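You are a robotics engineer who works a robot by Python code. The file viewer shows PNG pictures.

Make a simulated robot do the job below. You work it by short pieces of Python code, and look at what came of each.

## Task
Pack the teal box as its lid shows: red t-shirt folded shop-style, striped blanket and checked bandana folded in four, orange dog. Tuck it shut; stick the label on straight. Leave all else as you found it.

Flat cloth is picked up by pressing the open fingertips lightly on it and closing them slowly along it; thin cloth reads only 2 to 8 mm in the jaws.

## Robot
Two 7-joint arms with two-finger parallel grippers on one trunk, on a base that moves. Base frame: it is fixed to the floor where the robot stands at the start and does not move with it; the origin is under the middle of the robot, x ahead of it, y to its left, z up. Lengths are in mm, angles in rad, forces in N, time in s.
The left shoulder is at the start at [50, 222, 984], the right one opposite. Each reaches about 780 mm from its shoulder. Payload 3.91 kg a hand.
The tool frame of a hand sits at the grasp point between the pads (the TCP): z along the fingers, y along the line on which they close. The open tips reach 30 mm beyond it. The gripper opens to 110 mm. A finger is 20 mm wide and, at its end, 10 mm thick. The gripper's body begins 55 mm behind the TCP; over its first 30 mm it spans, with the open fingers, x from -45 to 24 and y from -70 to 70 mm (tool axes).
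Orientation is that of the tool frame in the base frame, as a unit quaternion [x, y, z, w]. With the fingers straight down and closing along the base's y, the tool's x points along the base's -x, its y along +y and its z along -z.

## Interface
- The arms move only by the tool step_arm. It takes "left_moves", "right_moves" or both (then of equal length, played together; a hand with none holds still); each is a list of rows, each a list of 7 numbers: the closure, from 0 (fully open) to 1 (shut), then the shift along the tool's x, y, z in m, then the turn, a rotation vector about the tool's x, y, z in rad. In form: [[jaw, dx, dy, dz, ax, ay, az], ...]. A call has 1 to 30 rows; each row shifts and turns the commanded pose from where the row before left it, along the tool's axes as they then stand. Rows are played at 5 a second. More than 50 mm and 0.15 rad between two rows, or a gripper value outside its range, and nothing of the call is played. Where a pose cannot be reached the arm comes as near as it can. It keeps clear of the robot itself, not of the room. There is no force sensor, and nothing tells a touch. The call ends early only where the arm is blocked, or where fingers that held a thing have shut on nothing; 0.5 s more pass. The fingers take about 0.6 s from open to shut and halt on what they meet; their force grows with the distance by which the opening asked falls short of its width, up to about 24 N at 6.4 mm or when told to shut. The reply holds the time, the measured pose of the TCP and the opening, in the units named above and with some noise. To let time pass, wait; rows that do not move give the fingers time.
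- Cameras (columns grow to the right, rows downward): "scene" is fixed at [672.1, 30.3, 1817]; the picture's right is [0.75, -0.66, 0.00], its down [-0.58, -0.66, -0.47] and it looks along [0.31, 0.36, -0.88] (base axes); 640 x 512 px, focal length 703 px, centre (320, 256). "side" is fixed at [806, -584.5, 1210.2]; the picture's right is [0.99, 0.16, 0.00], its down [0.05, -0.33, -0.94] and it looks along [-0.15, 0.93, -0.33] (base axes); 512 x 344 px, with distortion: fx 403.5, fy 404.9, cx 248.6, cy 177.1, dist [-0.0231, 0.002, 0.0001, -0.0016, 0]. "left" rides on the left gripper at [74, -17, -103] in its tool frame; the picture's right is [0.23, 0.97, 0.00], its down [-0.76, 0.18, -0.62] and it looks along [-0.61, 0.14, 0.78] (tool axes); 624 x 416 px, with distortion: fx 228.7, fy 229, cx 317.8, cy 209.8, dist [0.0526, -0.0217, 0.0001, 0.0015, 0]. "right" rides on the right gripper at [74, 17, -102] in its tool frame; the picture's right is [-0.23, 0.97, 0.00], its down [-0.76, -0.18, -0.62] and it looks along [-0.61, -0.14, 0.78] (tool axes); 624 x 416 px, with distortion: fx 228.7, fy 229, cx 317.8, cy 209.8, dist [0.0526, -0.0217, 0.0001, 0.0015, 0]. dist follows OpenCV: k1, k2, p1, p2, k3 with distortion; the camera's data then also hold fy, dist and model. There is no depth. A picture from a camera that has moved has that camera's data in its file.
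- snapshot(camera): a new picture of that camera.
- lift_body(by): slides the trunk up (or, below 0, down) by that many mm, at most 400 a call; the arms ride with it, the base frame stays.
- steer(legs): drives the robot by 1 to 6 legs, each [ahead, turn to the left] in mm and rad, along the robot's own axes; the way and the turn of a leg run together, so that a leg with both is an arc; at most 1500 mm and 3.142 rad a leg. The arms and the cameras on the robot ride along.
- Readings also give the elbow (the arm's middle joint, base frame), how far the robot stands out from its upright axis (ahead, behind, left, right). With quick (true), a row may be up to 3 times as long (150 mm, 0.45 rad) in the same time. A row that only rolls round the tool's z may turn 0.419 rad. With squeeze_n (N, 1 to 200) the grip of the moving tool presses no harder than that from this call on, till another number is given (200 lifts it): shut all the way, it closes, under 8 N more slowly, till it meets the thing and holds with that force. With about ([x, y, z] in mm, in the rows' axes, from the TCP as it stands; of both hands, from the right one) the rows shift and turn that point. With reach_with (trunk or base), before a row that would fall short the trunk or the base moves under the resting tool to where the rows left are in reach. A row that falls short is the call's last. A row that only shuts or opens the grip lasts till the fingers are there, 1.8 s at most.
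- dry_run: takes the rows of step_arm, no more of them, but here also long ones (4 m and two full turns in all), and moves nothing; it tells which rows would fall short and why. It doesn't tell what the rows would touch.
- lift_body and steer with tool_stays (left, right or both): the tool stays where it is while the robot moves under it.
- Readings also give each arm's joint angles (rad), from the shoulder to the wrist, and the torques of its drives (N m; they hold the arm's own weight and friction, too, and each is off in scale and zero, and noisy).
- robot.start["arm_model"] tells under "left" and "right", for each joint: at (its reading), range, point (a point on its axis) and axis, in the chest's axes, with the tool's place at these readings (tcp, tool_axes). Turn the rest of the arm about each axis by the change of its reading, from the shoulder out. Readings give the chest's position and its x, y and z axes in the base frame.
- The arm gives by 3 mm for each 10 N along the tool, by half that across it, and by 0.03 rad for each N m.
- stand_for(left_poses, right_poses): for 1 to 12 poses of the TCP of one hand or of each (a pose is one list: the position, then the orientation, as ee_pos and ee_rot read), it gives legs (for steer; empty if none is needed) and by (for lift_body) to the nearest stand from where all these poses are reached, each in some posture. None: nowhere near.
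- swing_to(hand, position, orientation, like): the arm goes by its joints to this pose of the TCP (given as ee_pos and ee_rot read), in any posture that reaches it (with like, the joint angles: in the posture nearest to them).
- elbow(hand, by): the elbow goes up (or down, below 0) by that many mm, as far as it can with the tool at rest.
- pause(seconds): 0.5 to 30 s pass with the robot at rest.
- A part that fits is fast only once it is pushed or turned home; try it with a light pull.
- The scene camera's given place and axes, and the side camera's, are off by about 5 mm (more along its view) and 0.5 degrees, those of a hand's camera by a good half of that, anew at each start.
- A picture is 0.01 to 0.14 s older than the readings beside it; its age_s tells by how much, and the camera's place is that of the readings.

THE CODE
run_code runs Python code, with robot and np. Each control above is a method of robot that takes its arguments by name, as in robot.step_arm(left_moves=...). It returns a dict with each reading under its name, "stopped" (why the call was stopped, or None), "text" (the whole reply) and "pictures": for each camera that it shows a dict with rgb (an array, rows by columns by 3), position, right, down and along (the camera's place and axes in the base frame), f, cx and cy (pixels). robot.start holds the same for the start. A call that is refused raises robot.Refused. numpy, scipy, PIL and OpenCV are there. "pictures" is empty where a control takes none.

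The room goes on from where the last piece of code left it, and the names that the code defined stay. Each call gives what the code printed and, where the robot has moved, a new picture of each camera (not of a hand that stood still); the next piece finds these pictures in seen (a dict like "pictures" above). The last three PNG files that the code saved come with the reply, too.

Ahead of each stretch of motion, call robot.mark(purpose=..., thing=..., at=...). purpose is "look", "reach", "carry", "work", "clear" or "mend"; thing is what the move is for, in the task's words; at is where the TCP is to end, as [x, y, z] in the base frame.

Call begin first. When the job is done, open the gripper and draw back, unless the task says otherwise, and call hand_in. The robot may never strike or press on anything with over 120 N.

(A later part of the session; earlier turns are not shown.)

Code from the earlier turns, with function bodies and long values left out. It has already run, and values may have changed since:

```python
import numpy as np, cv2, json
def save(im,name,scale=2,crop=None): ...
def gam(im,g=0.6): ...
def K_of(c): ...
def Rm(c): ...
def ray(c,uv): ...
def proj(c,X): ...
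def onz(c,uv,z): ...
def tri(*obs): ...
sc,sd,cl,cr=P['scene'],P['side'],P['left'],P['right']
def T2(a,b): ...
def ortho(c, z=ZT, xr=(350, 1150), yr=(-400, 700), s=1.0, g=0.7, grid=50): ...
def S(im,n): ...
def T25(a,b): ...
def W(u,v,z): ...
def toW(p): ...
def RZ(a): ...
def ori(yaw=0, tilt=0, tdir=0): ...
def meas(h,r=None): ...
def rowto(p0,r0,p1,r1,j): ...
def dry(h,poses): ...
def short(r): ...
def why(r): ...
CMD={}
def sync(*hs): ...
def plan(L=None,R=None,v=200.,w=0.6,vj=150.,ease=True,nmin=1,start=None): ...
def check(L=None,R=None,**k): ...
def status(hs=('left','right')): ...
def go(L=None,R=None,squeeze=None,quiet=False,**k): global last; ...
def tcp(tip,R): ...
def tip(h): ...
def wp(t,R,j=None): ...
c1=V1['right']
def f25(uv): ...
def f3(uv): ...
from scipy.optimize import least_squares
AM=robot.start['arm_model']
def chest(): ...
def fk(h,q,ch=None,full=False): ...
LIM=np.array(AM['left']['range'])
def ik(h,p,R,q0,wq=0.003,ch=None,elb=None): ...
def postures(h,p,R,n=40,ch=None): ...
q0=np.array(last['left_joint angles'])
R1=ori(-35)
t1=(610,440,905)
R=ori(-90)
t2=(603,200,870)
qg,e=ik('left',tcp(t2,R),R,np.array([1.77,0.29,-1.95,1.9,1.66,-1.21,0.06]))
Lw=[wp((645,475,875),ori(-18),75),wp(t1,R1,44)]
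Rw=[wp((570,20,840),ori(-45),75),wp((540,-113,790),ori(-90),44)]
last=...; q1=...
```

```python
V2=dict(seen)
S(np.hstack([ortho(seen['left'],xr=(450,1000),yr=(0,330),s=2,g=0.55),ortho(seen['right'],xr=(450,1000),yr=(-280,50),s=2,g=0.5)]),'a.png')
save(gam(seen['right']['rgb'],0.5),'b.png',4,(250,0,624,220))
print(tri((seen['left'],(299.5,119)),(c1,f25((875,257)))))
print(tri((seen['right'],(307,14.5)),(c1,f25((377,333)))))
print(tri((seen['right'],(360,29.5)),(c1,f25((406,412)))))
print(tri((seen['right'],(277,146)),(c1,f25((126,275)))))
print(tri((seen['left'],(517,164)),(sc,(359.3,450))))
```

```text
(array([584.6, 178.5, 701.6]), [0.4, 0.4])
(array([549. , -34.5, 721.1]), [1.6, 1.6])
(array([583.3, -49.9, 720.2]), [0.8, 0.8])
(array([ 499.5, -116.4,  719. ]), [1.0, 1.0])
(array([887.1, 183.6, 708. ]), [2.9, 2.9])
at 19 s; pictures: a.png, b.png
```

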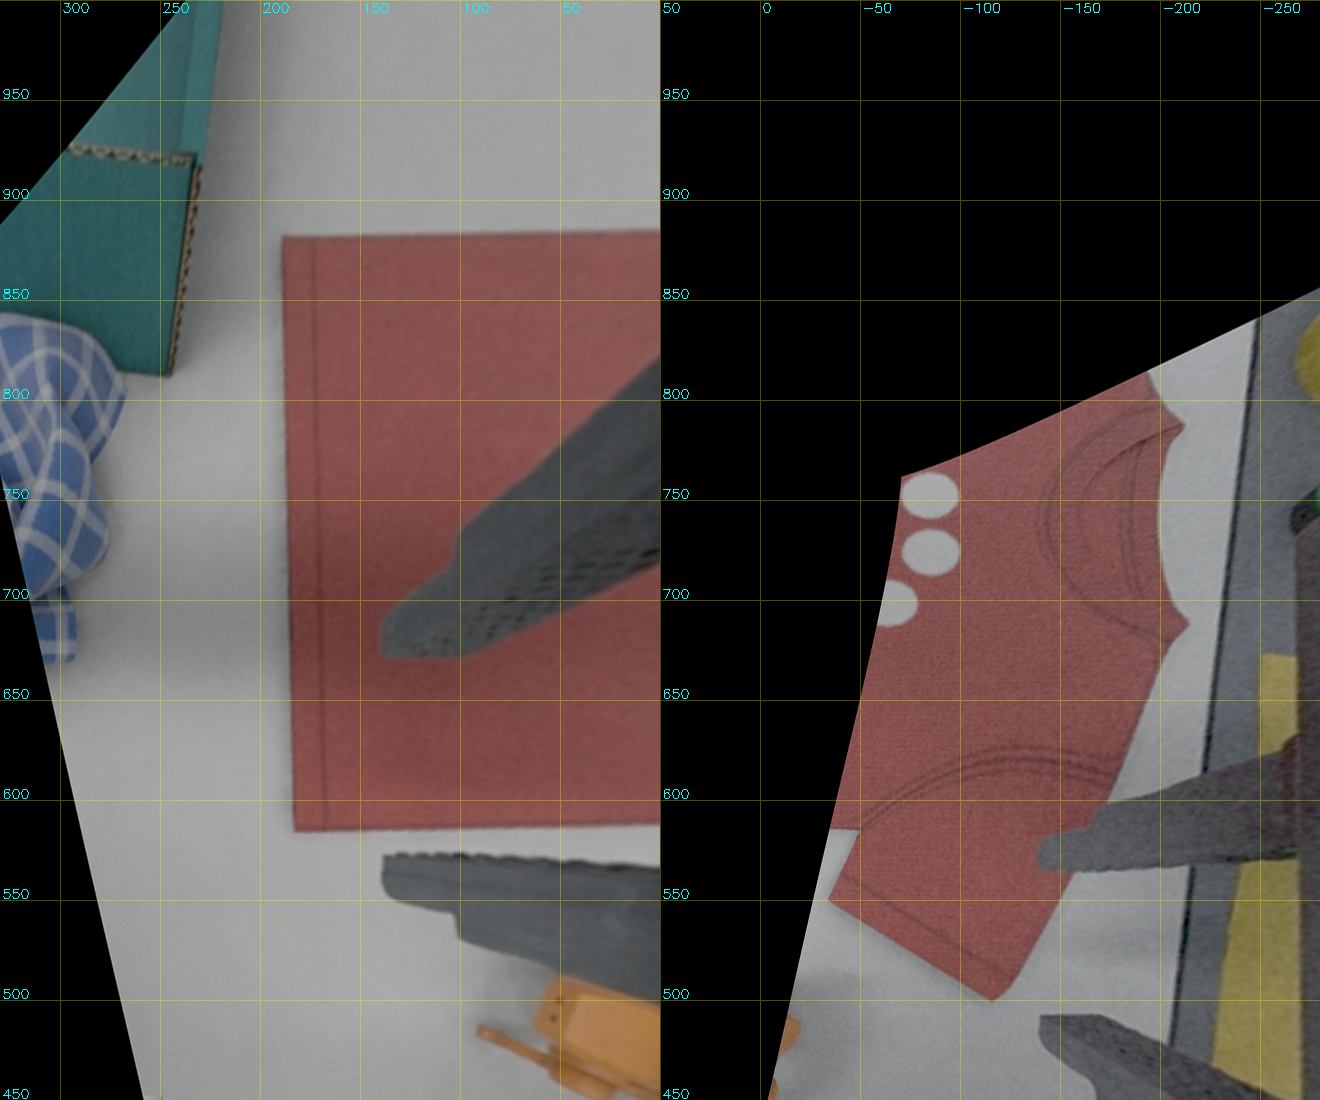

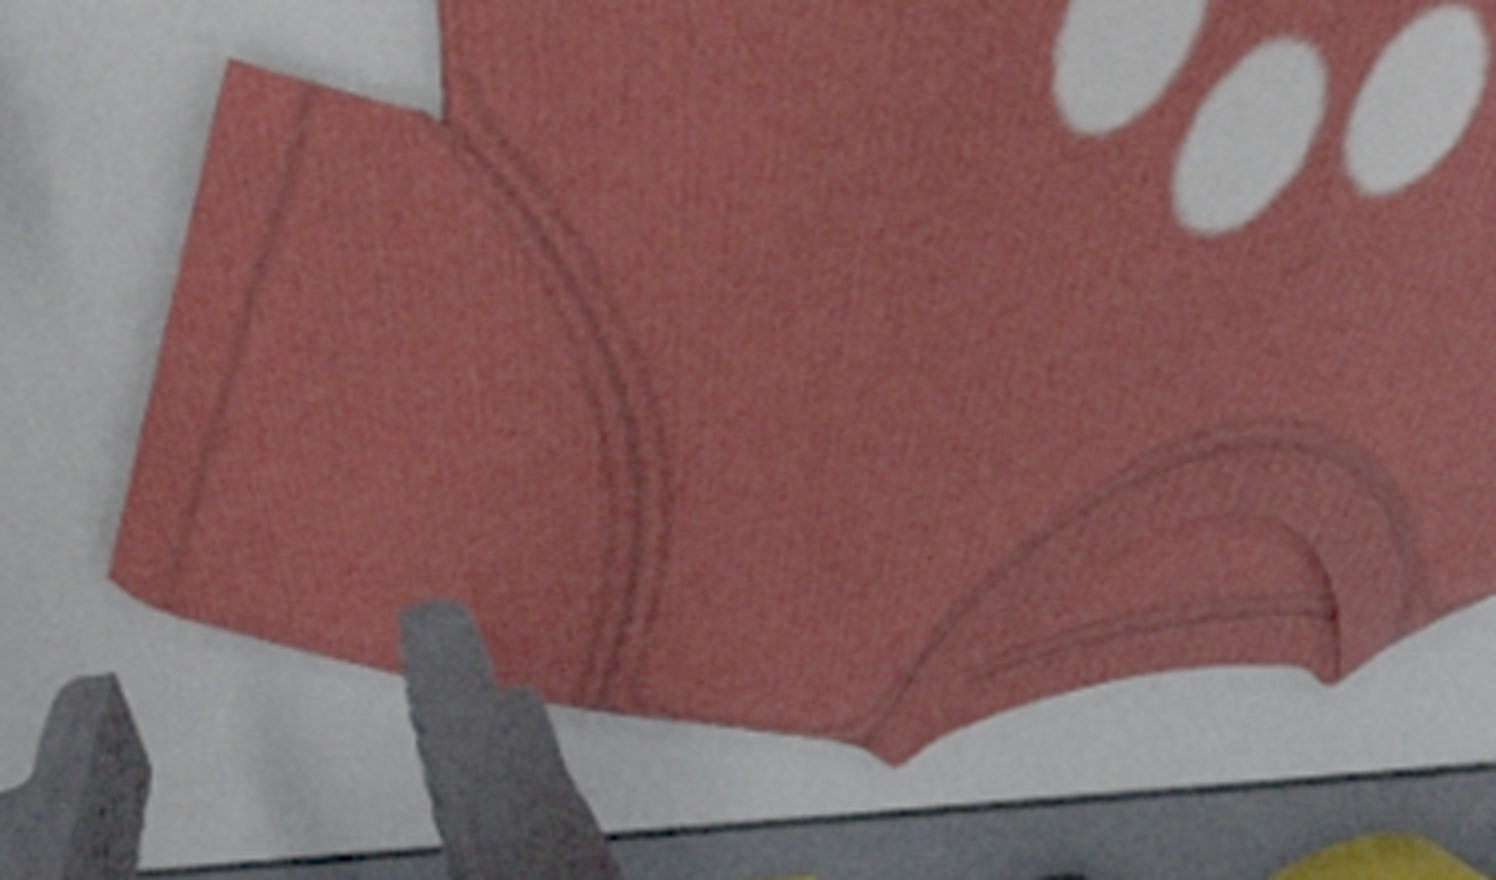

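```python
RA=ori(-90)
Lw=[wp((790,172,775),RA,50),wp((813,168,735),RA,50),wp((813,168,714),RA,50)]
Rw=[wp((785,-170,760),RA,50),wp((817,-177,735),RA,50),wp((817,-177,714),RA,50)]
if check(L=Lw,R=Rw,v=[200,120,40]):
    robot.mark(purpose="reach",thing="red t-shirt",at=[817,-177,744])
    go(L=Lw,R=Rw,v=[200,120,40])
    print(tip('left'),tip('right'))
```

```text
dry 13 rows: every row is in reach
left tcp [813.1 168.1 744. ] err [ 0.1  0.1 -0. ] rot err mrad [-1.41 -4.24 -2.83] grip 49.4 | q [1.531, 0.082, -1.707, 0.848, 1.632, -1.436, -0.742] | tq [19.51, -0.24, 5.94, -0.23, -0.03, -0.18, -0.07] elbow [606.0, 366.0, 970.0]
right tcp [ 817.5 -176.2  743.5] err [ 0.5  0.8 -0.5] rot err mrad [-2.83 -0.    1.41] grip 49.4 | q [1.47, 0.539, -1.552, 0.812, -1.613, 1.489, -1.367] | tq [23.11, 0.96, 4.67, 0.45, 0.04, -0.1, -0.04] elbow [533.0, -215.0, 958.0]
t 22.1 chest [243.2, 163.7, 984.6]
[813.23 168.06 714.  ] [ 817.5  -176.28  713.5 ]
at 22 s; pictures: scene, right, left, side
```

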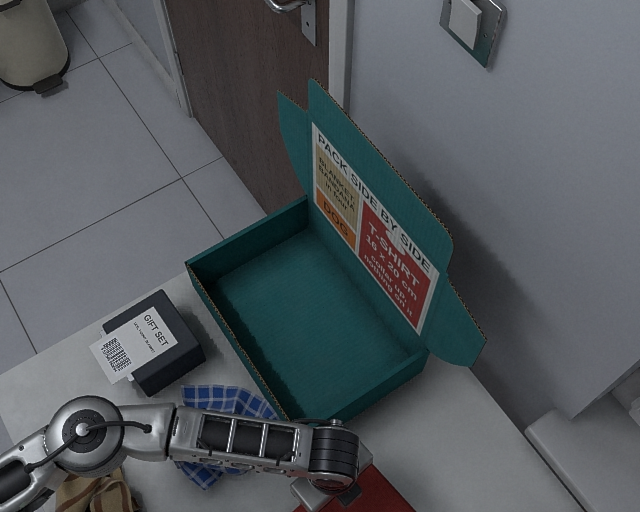

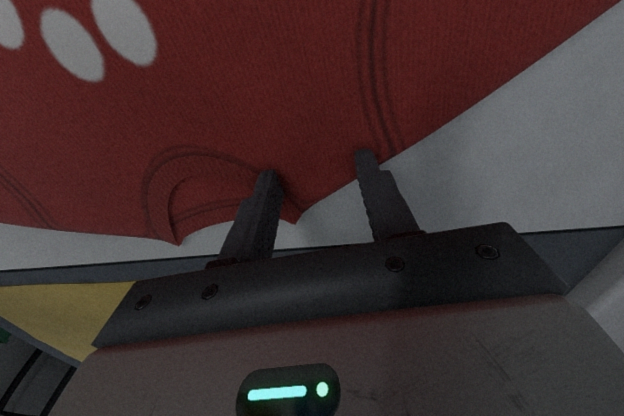

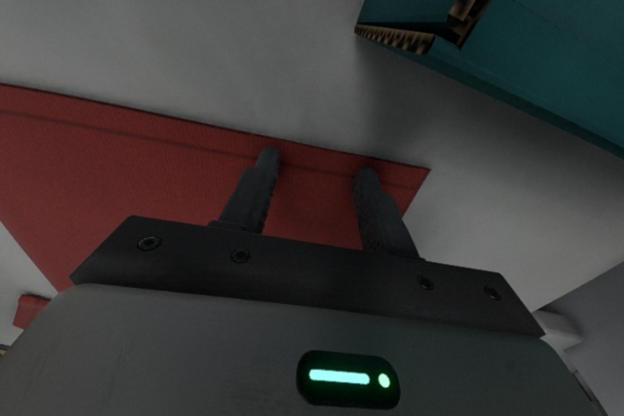

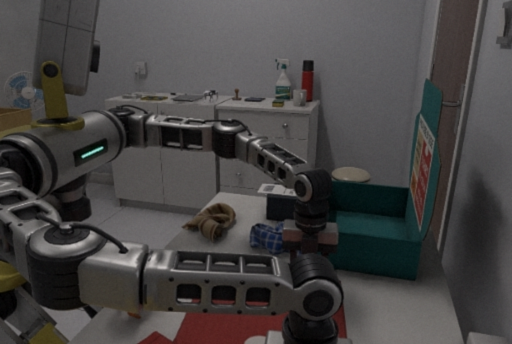

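```python
V3=dict(seen)
go(L=[wp((813,168,711),RA,50)],R=[wp((817,-177,711),RA,50)],v=20,ease=False)
print(tip('left'),tip('right'))
```

```text
left tcp [813.1 168.1 742.7] err [0.1 0.1 1.7] rot err mrad [-1.41 -4.24 -2.83] grip 49.4 | q [1.529, 0.082, -1.707, 0.848, 1.63, -1.435, -0.742] | tq [16.99, -0.57, 5.06, -0.65, -0.07, -0.1, -0.14] elbow [606.0, 366.0, 969.0]
right tcp [ 817.4 -176.2  742.8] err [0.4 0.8 1.8] rot err mrad [-1.41 -1.41  1.41] grip 49.4 | q [1.468, 0.541, -1.552, 0.812, -1.614, 1.485, -1.367] | tq [21.21, 0.1, 4.25, 0.04, 0.08, -0.08, -0.16] elbow [533.0, -215.0, 958.0]
t 22.6 chest [242.9, 163.8, 984.7]
[813.23 168.06 712.7 ] [ 817.44 -176.24  712.8 ]
at 23 s; pictures: scene, side
```

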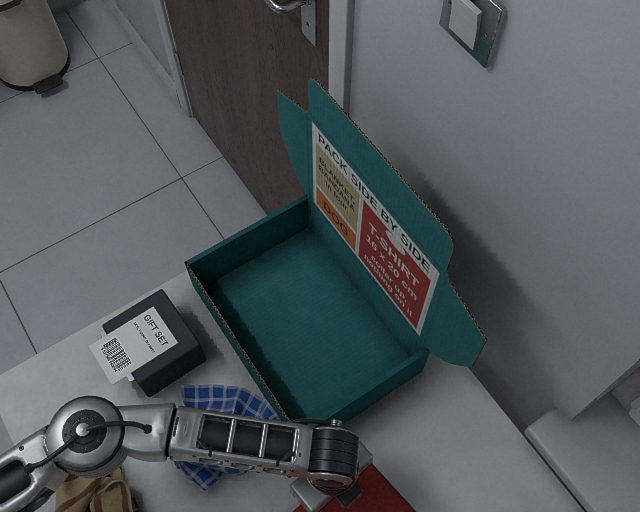

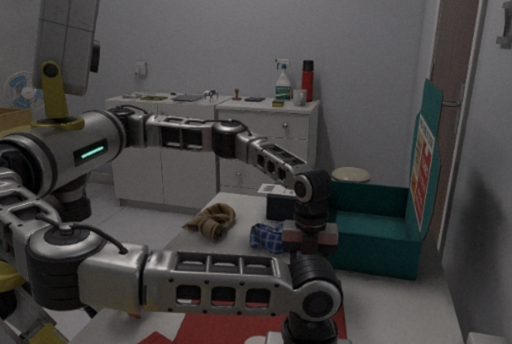

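```python
robot.mark(purpose="work",thing="red t-shirt",at=[817,-177,742])
go(L=[(None,None,0)],R=[(None,None,0)],vj=32,ease=False)
snap=lambda c: robot.snapshot(camera=c)['pictures'][c]
a=snap('left');b=snap('right')
S(np.vstack([cv2.resize(gam(x['rgb'],0.5)[30:290,110:510],None,fx=3,fy=3,interpolation=cv2.INTER_CUBIC) for x in (a,b)]),'a.png')
```

```text
left tcp [813.2 167.7 742.6] err [ 0.2 -0.3  1.6] rot err mrad [ 2.83  0.   -2.83] grip 3.5 | q [1.539, 0.072, -1.733, 0.833, 1.658, -1.431, -0.749] | tq [16.87, 0.22, 4.26, -0.75, -0.23, -0.26, -0.06] elbow [606.0, 363.0, 972.0]
right tcp [ 817.2 -176.4  742.7] err [0.2 0.6 1.7] rot err mrad [0.   0.   1.41] grip 6.5 | q [1.468, 0.541, -1.55, 0.81, -1.613, 1.487, -1.368] | tq [21.12, 0.35, 4.09, 0.14, 0.05, -0.07, -0.12] elbow [533.0, -215.0, 957.0]
t 30.5 chest [242.8, 163.7, 984.0]
at 31 s; pictures: scene, right, left, side, a.png
```

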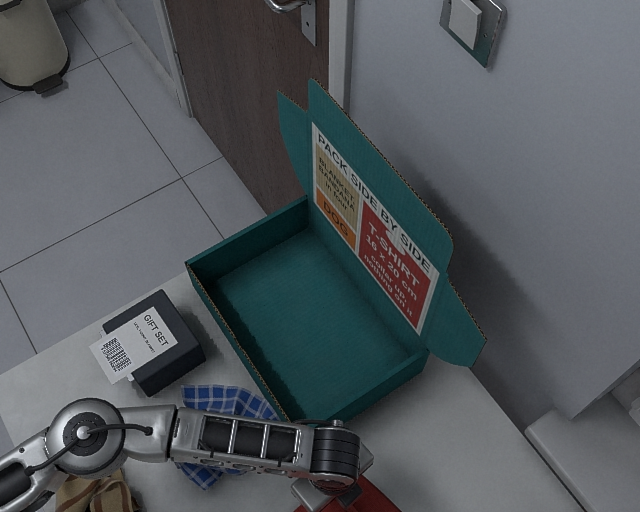

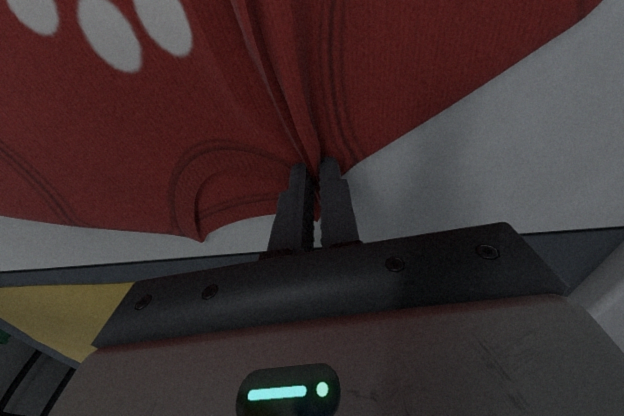

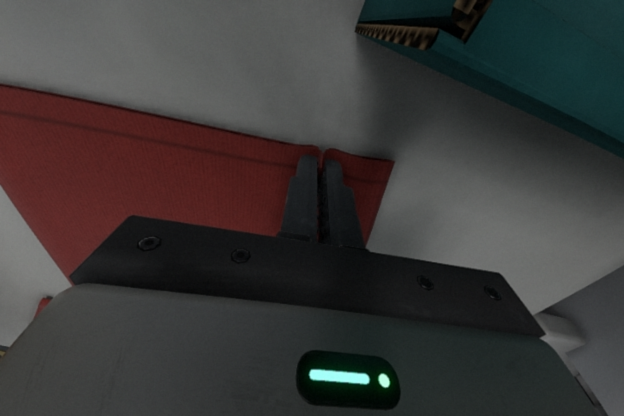

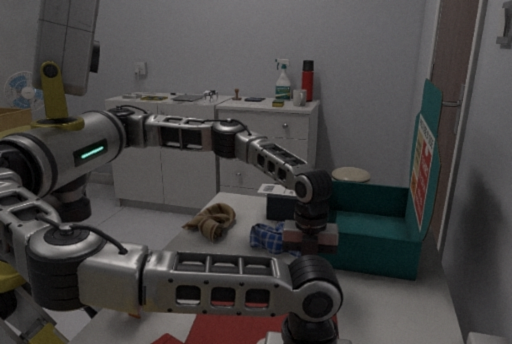

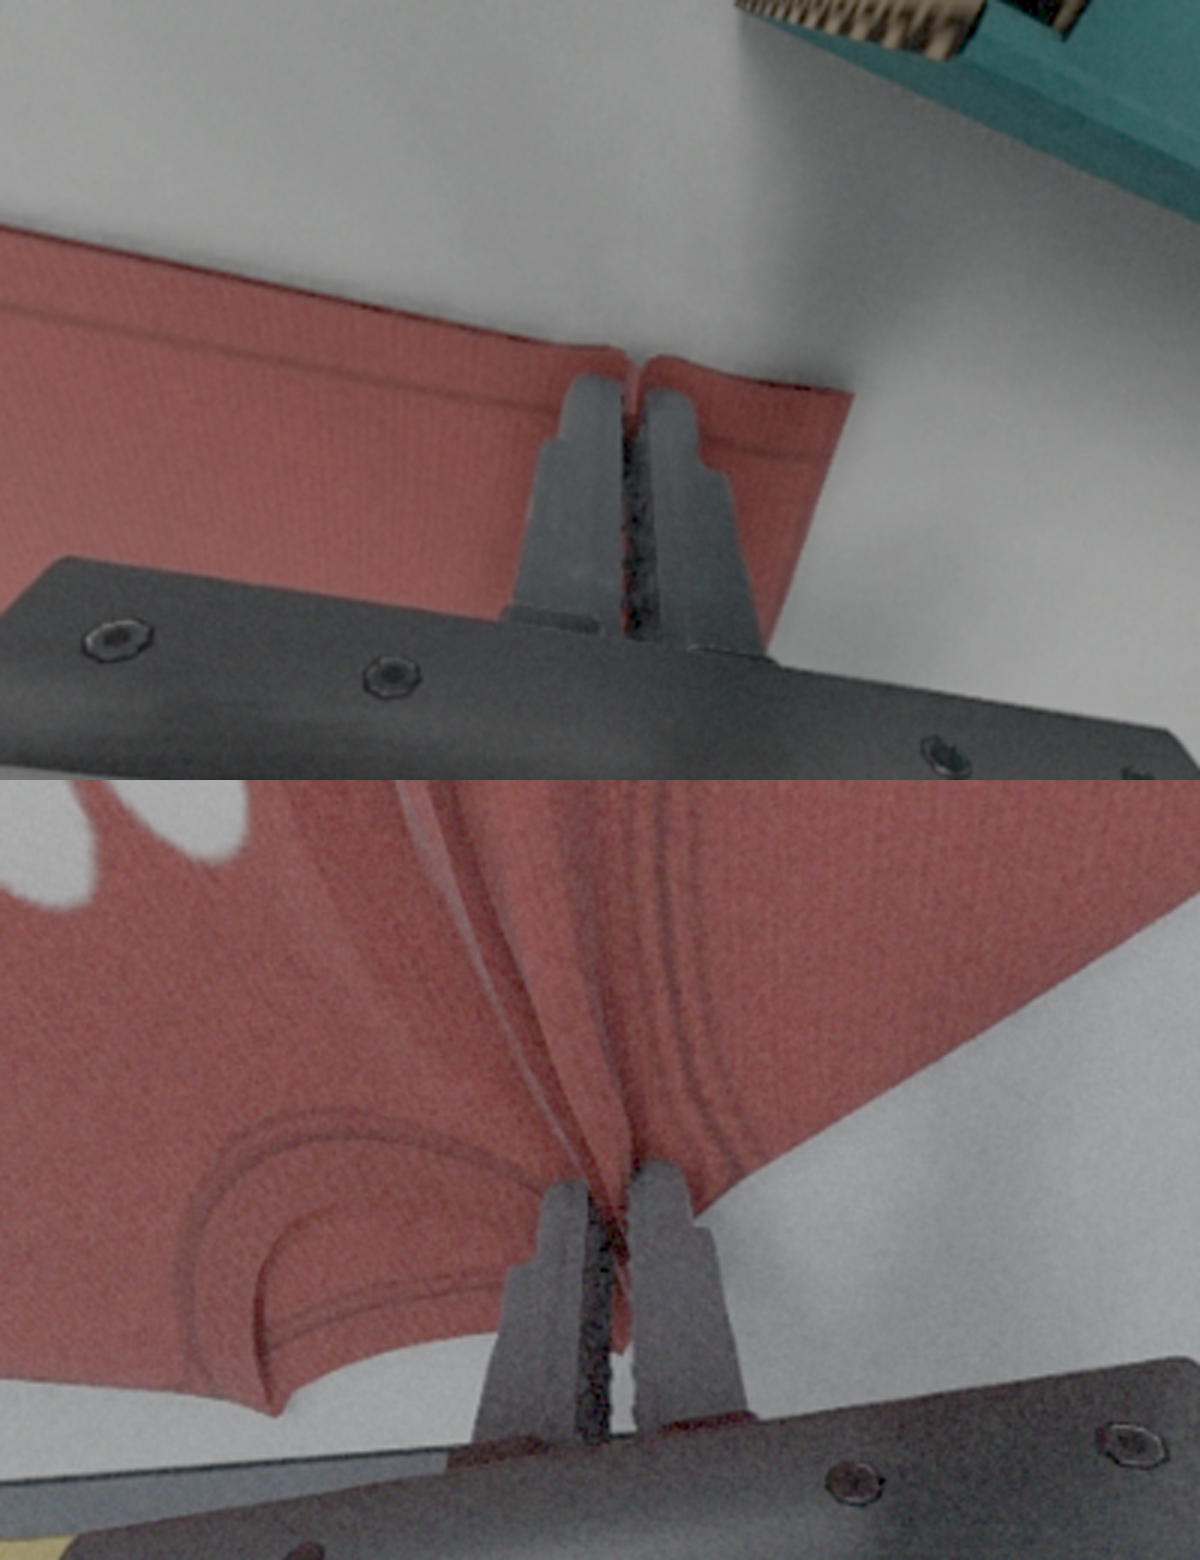

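```python
def both(x,z,t,dy,j=None,gap=2):
    Rr=ori(-90,t,0)
    return wp((x,168+dy+gap/2,z),Rr,j),wp((x+4,-177+dy-gap/2,z),Rr,j)
pts=[both(813,750,4,0),both(830,880,22,8),both(880,1000,40,17),both(910,1022,45,20)]
Lw=[p[0] for p in pts];Rw=[p[1] for p in pts]
lay=[both(817,925,45,20),both(700,820,42,20),both(630,755,37,20),both(597,734,35,20)]
if check(L=Lw+[p[0] for p in lay],R=Rw+[p[1] for p in lay]):
    robot.mark(purpose="work",thing="red t-shirt",at=[893,-158,1043])
    go(L=Lw,R=Rw,v=[90,150,150,100])
```

```text
dry 21 rows: every row is in reach
left tcp [ 889.2  189.2 1043.6] err [0.41 0.2  0.39] rot err mrad [ 2.93  3.11 -3.38] grip 3.5 | q [2.032, 0.208, -1.686, 1.072, 1.344, -1.302, -0.607] | tq [17.74, 0.79, 6.36, -1.88, -0.64, 0.03, -0.06] elbow [576.0, 406.0, 1114.0]
right tcp [ 893.1 -157.4 1043.7] err [0.31 0.6  0.49] rot err mrad [-2.39  3.65  2.07] grip 6.2 | q [1.848, 0.625, -1.363, 1.045, -1.834, 1.269, -1.213] | tq [21.67, -0.21, 5.41, 0.39, -0.37, -0.61, 0.0] elbow [509.0, -236.0, 1058.0]
t 33.8 chest [243.3, 163.7, 984.4]
at 34 s; pictures: scene, right, left, side
```

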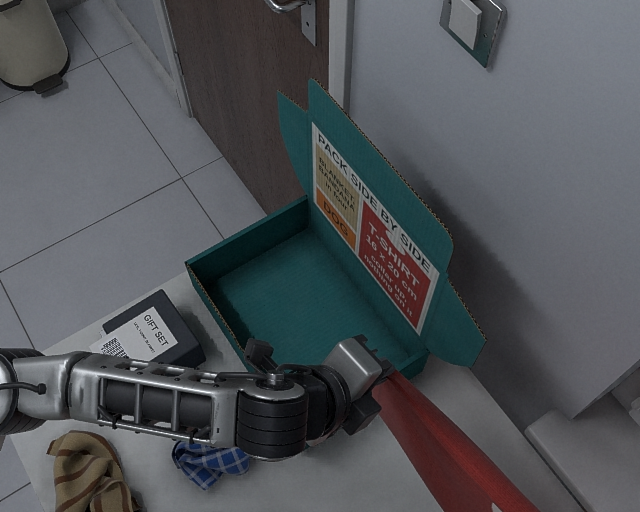

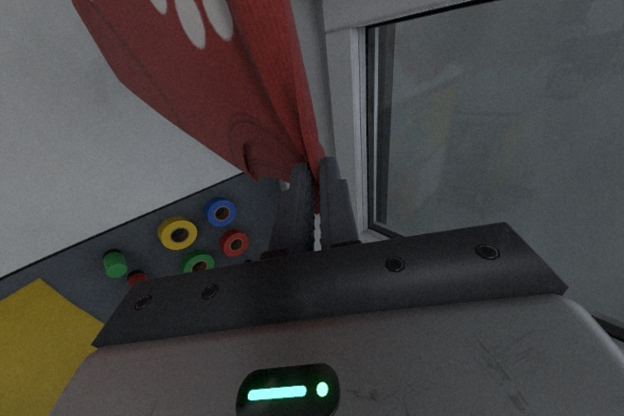

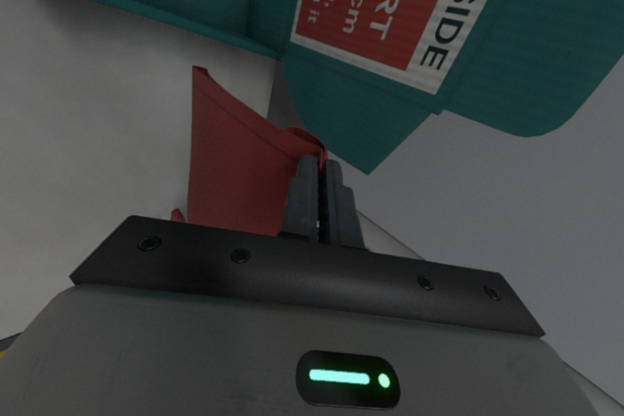

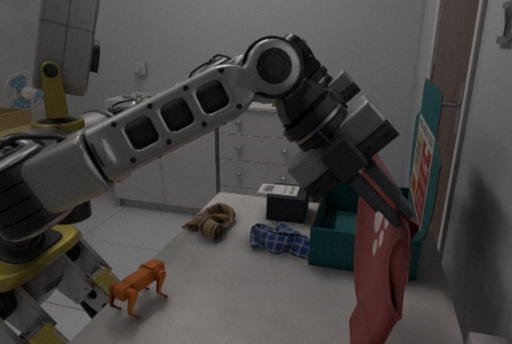

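```python
V4=dict(seen)
save(gam(seen['side']['rgb'],0.55),'a.png',4,(280,120,512,344))
save(gam(seen['right']['rgb'],0.55),'b.png',4,(50,0,400,240))
save(gam(seen['left']['rgb'],0.55),'c.png',4,(140,30,400,250))
print(tri((seen['left'],(176,208)),(seen['right'],(74,2))))
print(tri((seen['left'],(192,66)),(seen['scene'],(385,425))))
for z in (713,730,750,780): print(z,onz(seen['left'],(176,208),z),onz(seen['right'],(73,0),z),onz(seen['right'],(122,80),z),onz(seen['right'],(85,25),z))
```

```text
(array([887.9, -17.9, 769.7]), [5.3, 5.3])
(array([941.1, 181. , 747.3]), [8.1, 8.1])
713 [908.14 -65.65 713.  ] [890.65  -6.58 713.  ] [888.4  -85.35 713.  ] [887.53 -28.84 713.  ]
730 [903.69 -51.36 730.  ] [888.29  -9.76 730.  ] [886.12 -85.3  730.  ] [885.3  -31.11 730.  ]
750 [898.45 -34.54 750.  ] [885.51 -13.5  750.  ] [883.45 -85.25 750.  ] [882.67 -33.78 750.  ]
780 [890.59  -9.32 780.  ] [881.34 -19.11 780.  ] [879.45 -85.18 780.  ] [878.72 -37.78 780.  ]
at 34 s; pictures: a.png, b.png, c.png
```

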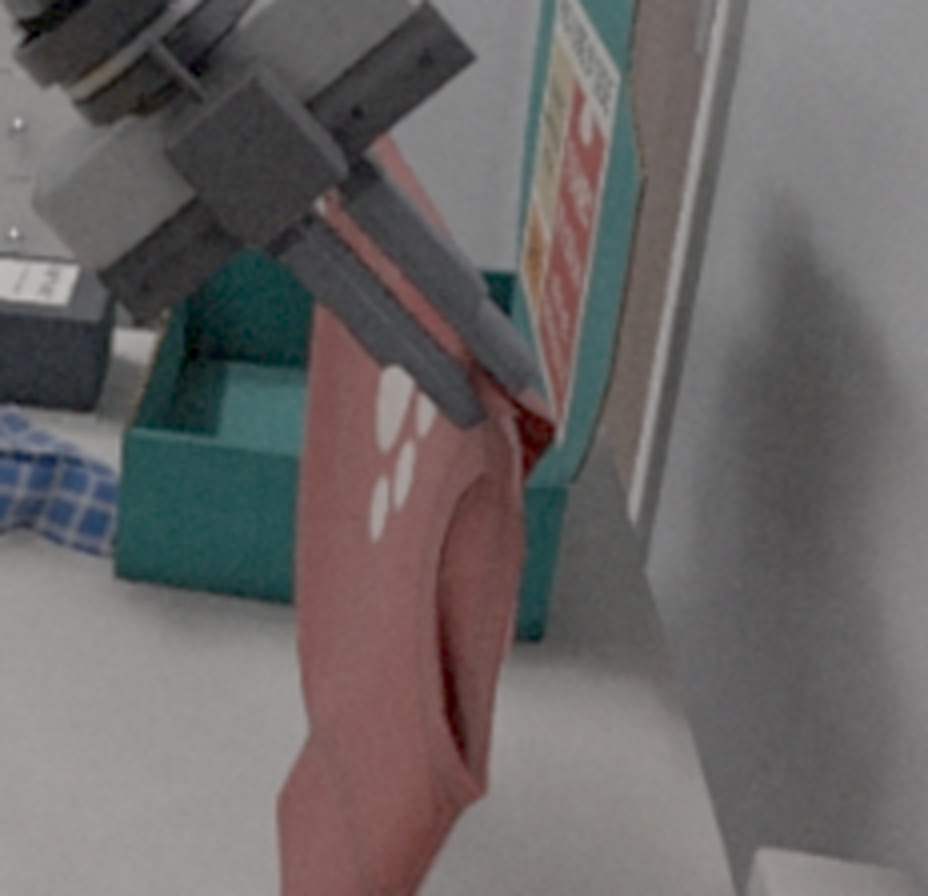

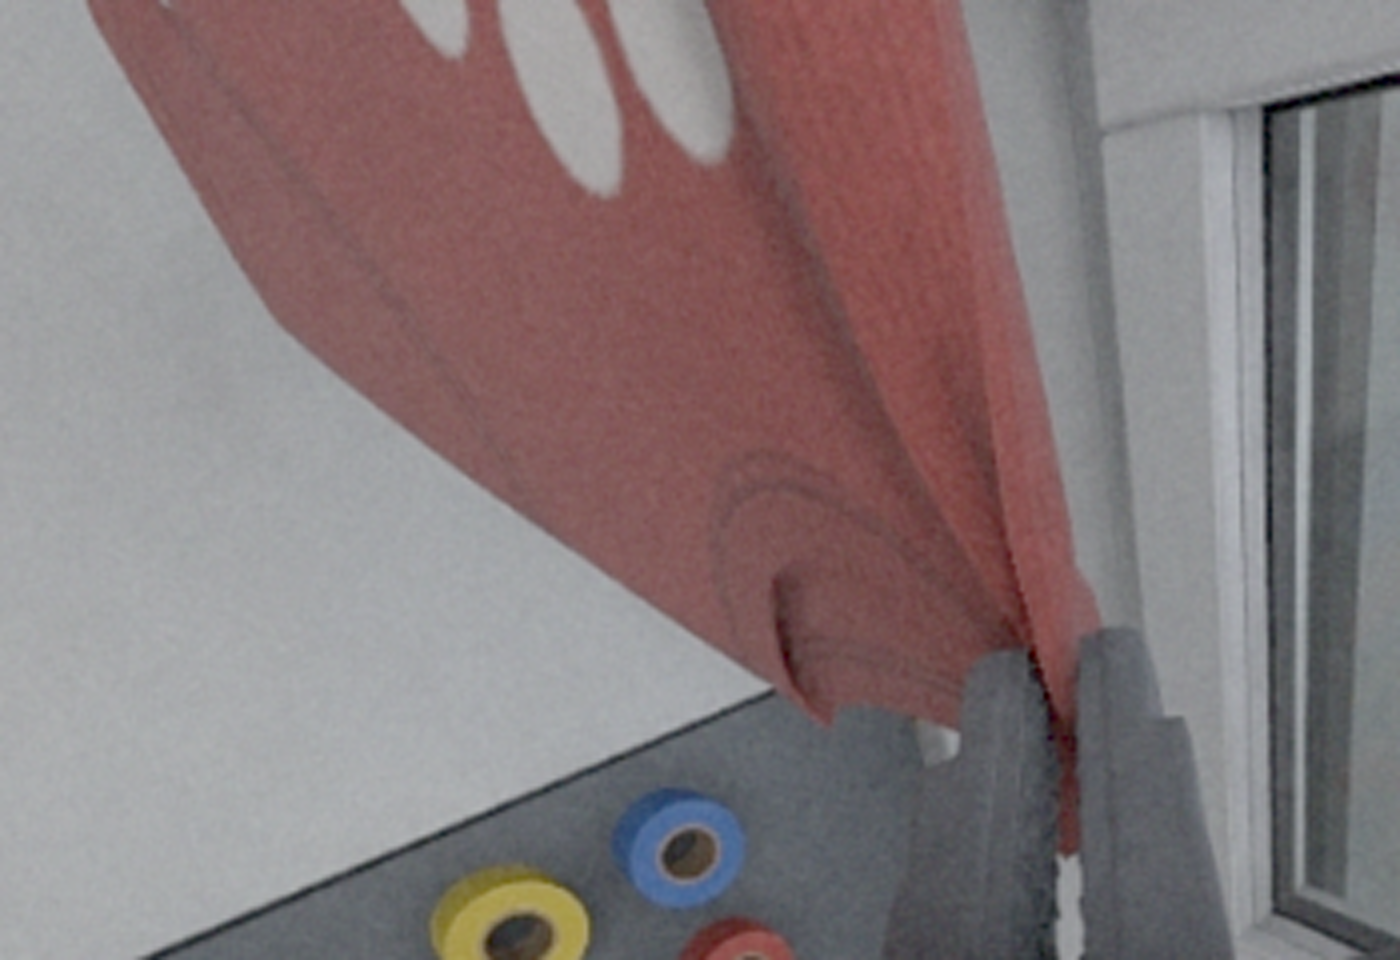

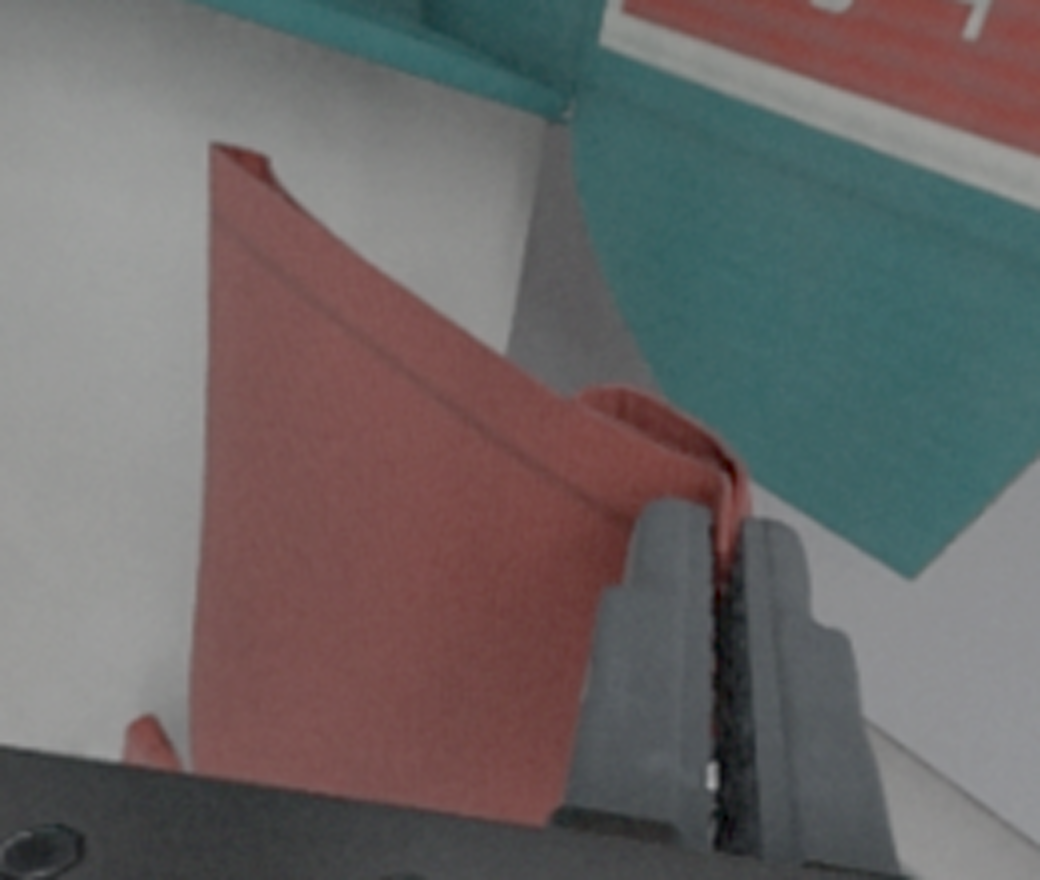

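```python
p=both(915,1050,45,20)
go(L=[p[0]],R=[p[1]],v=70)
a=snap('left');b=snap('right')
S(np.hstack([cv2.resize(gam(a['rgb'],0.55)[30:250,140:400],None,fx=3,fy=3,interpolation=cv2.INTER_CUBIC),cv2.resize(gam(b['rgb'],0.55)[0:220,50:350],None,fx=3,fy=3,interpolation=cv2.INTER_CUBIC)]),'a.png')
```

```text
left tcp [ 894.2  189.5 1071.1] err [ 0.41  0.5  -0.11] rot err mrad [ 1.08  4.95 -2.61] grip 3.5 | q [2.054, 0.161, -1.653, 0.948, 1.37, -1.333, -0.693] | tq [18.14, 0.75, 5.74, -1.64, -0.57, 0.09, -0.07] elbow [573.0, 392.0, 1121.0]
right tcp [ 897.7 -157.5 1070.8] err [-0.09  0.5  -0.41] rot err mrad [-2.39  3.65  2.07] grip 6.2 | q [1.899, 0.56, -1.351, 0.922, -1.815, 1.304, -1.278] | tq [22.89, -0.81, 5.2, 0.26, -0.27, -0.55, -0.05] elbow [515.0, -219.0, 1073.0]
t 37.0 chest [243.3, 163.7, 984.4]
at 38 s; pictures: scene, right, left, side, a.png
```

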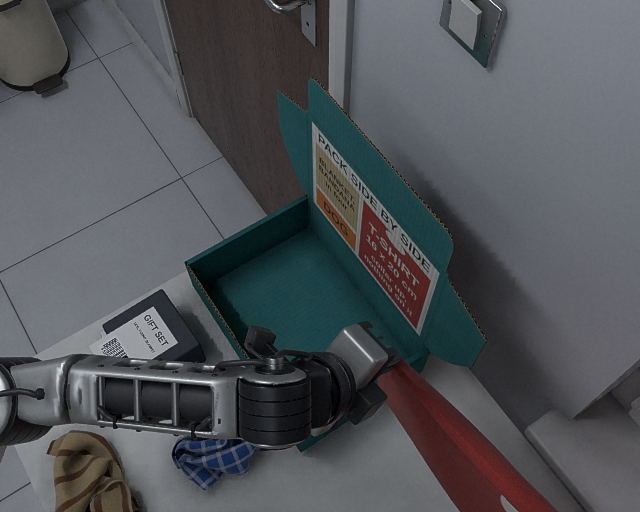

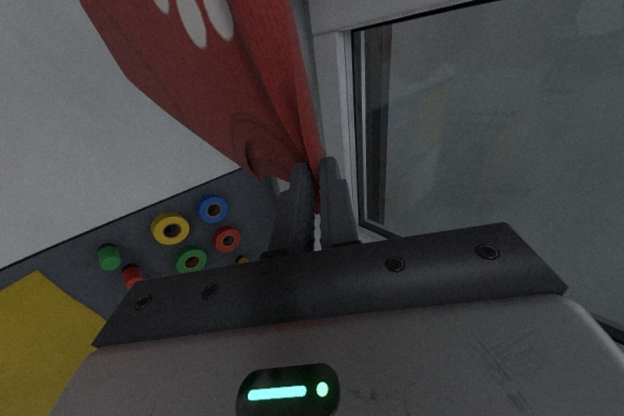

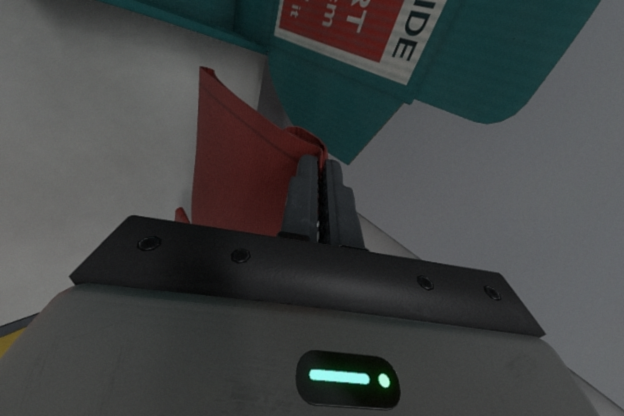

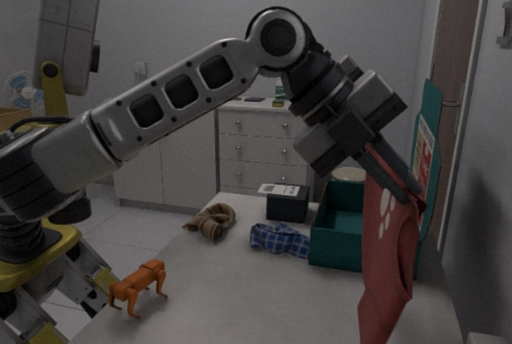

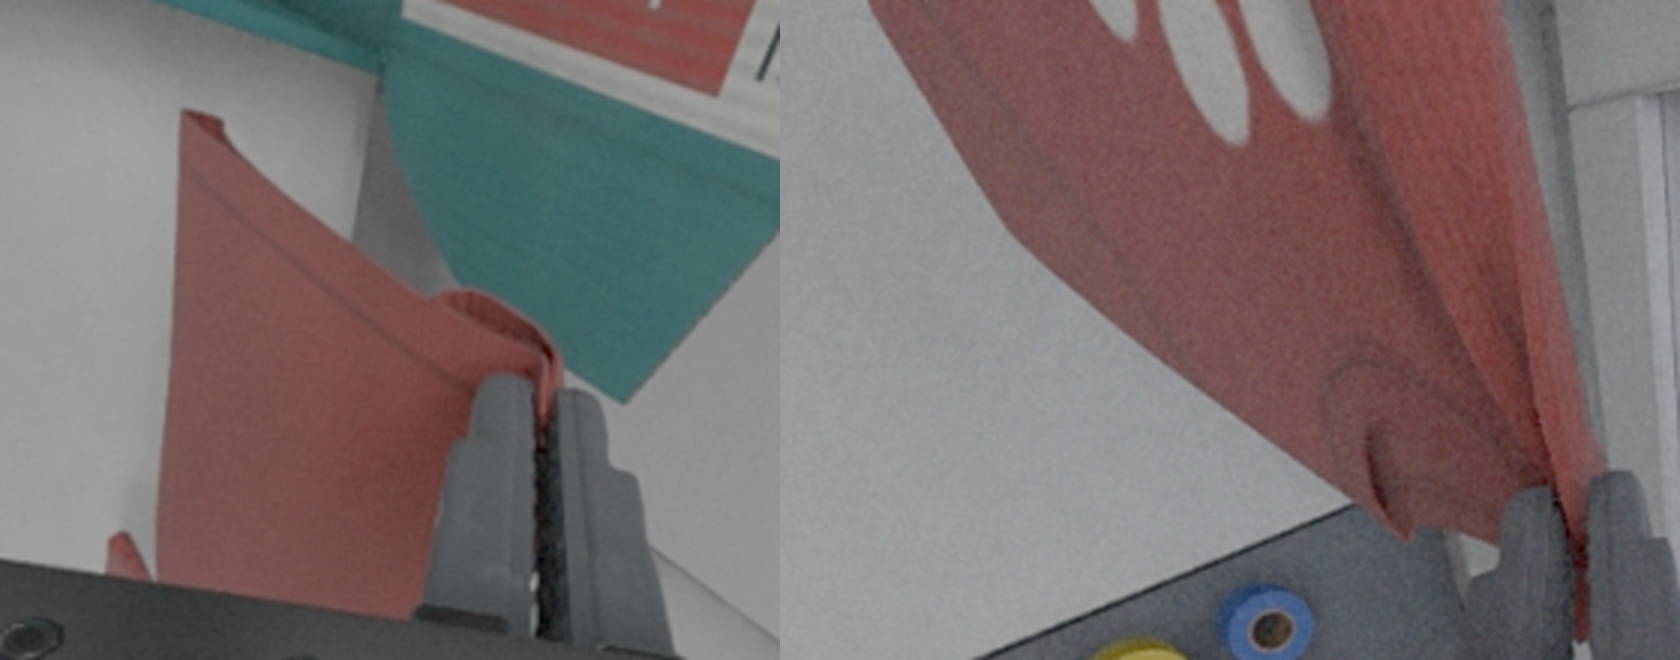

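```python
lay=[both(912,1013,45,20),both(862,976,45,20),both(798,918,45,20),both(700,826,42,20),both(626,760,37,20),both(588,733,35,20)]
Lw=[p[0] for p in lay];Rw=[p[1] for p in lay]
if check(L=Lw,R=Rw,v=[90,130,140,140,130,100]):
    robot.mark(purpose="work",thing="red t-shirt",at=[575,-158,758])
    go(L=Lw,R=Rw,v=[90,130,140,140,130,100])
```

```text
dry 20 rows: every row is in reach
left tcp [570.8 189.4 757.5] err [ 0.01  0.4  -0.07] rot err mrad [-3.12  1.8   0.5 ] grip 3.5 | q [1.703, 0.258, -1.976, 2.375, 0.902, -1.602, 0.7] | tq [11.15, -0.09, 5.81, 0.25, -0.31, -0.43, -0.08] elbow [602.0, 421.0, 1015.0]
right tcp [ 575.3 -157.4  757.4] err [ 0.51  0.6  -0.17] rot err mrad [-0.43  1.8   1.35] grip 5.9 | q [1.299, 1.592, -1.648, 2.499, -2.395, 1.009, -0.489] | tq [6.84, 1.51, 5.07, 1.12, -0.33, -0.2, -0.06] elbow [271.0, -360.0, 979.0]
t 42.2 chest [243.3, 163.7, 983.9]
at 42 s; pictures: scene, right, left, side
```

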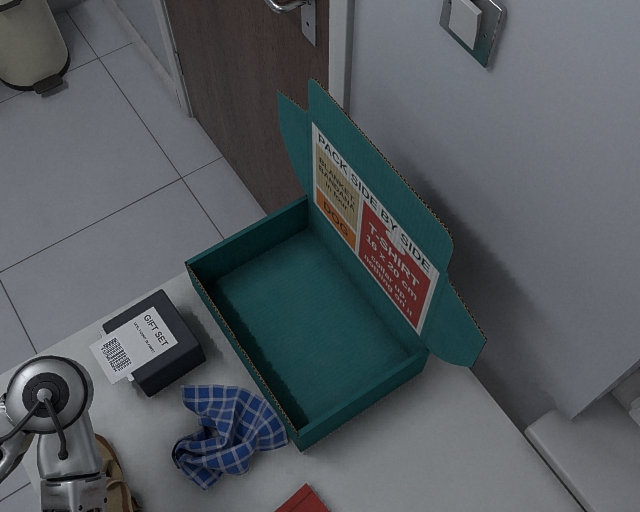

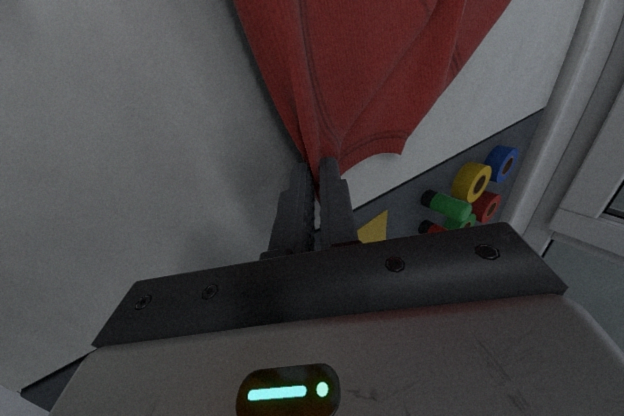

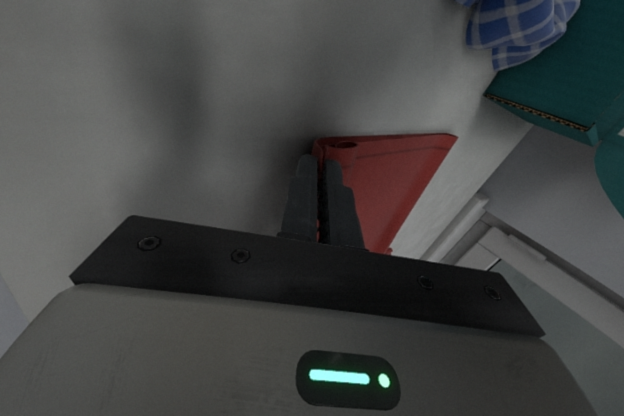

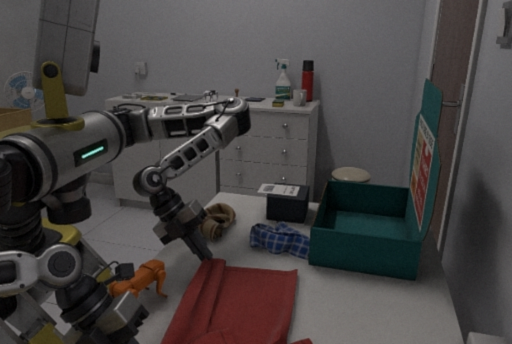

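```python
V5=dict(seen)
save(gam(seen['side']['rgb'],0.55),'a.png',6,(130,230,330,344))
save(gam(seen['right']['rgb'],0.5),'b.png',4,(200,0,540,230))
save(gam(seen['left']['rgb'],0.5),'c.png',7,(280,110,470,260))
```

```text
at 42 s; pictures: a.png, b.png, c.png
```

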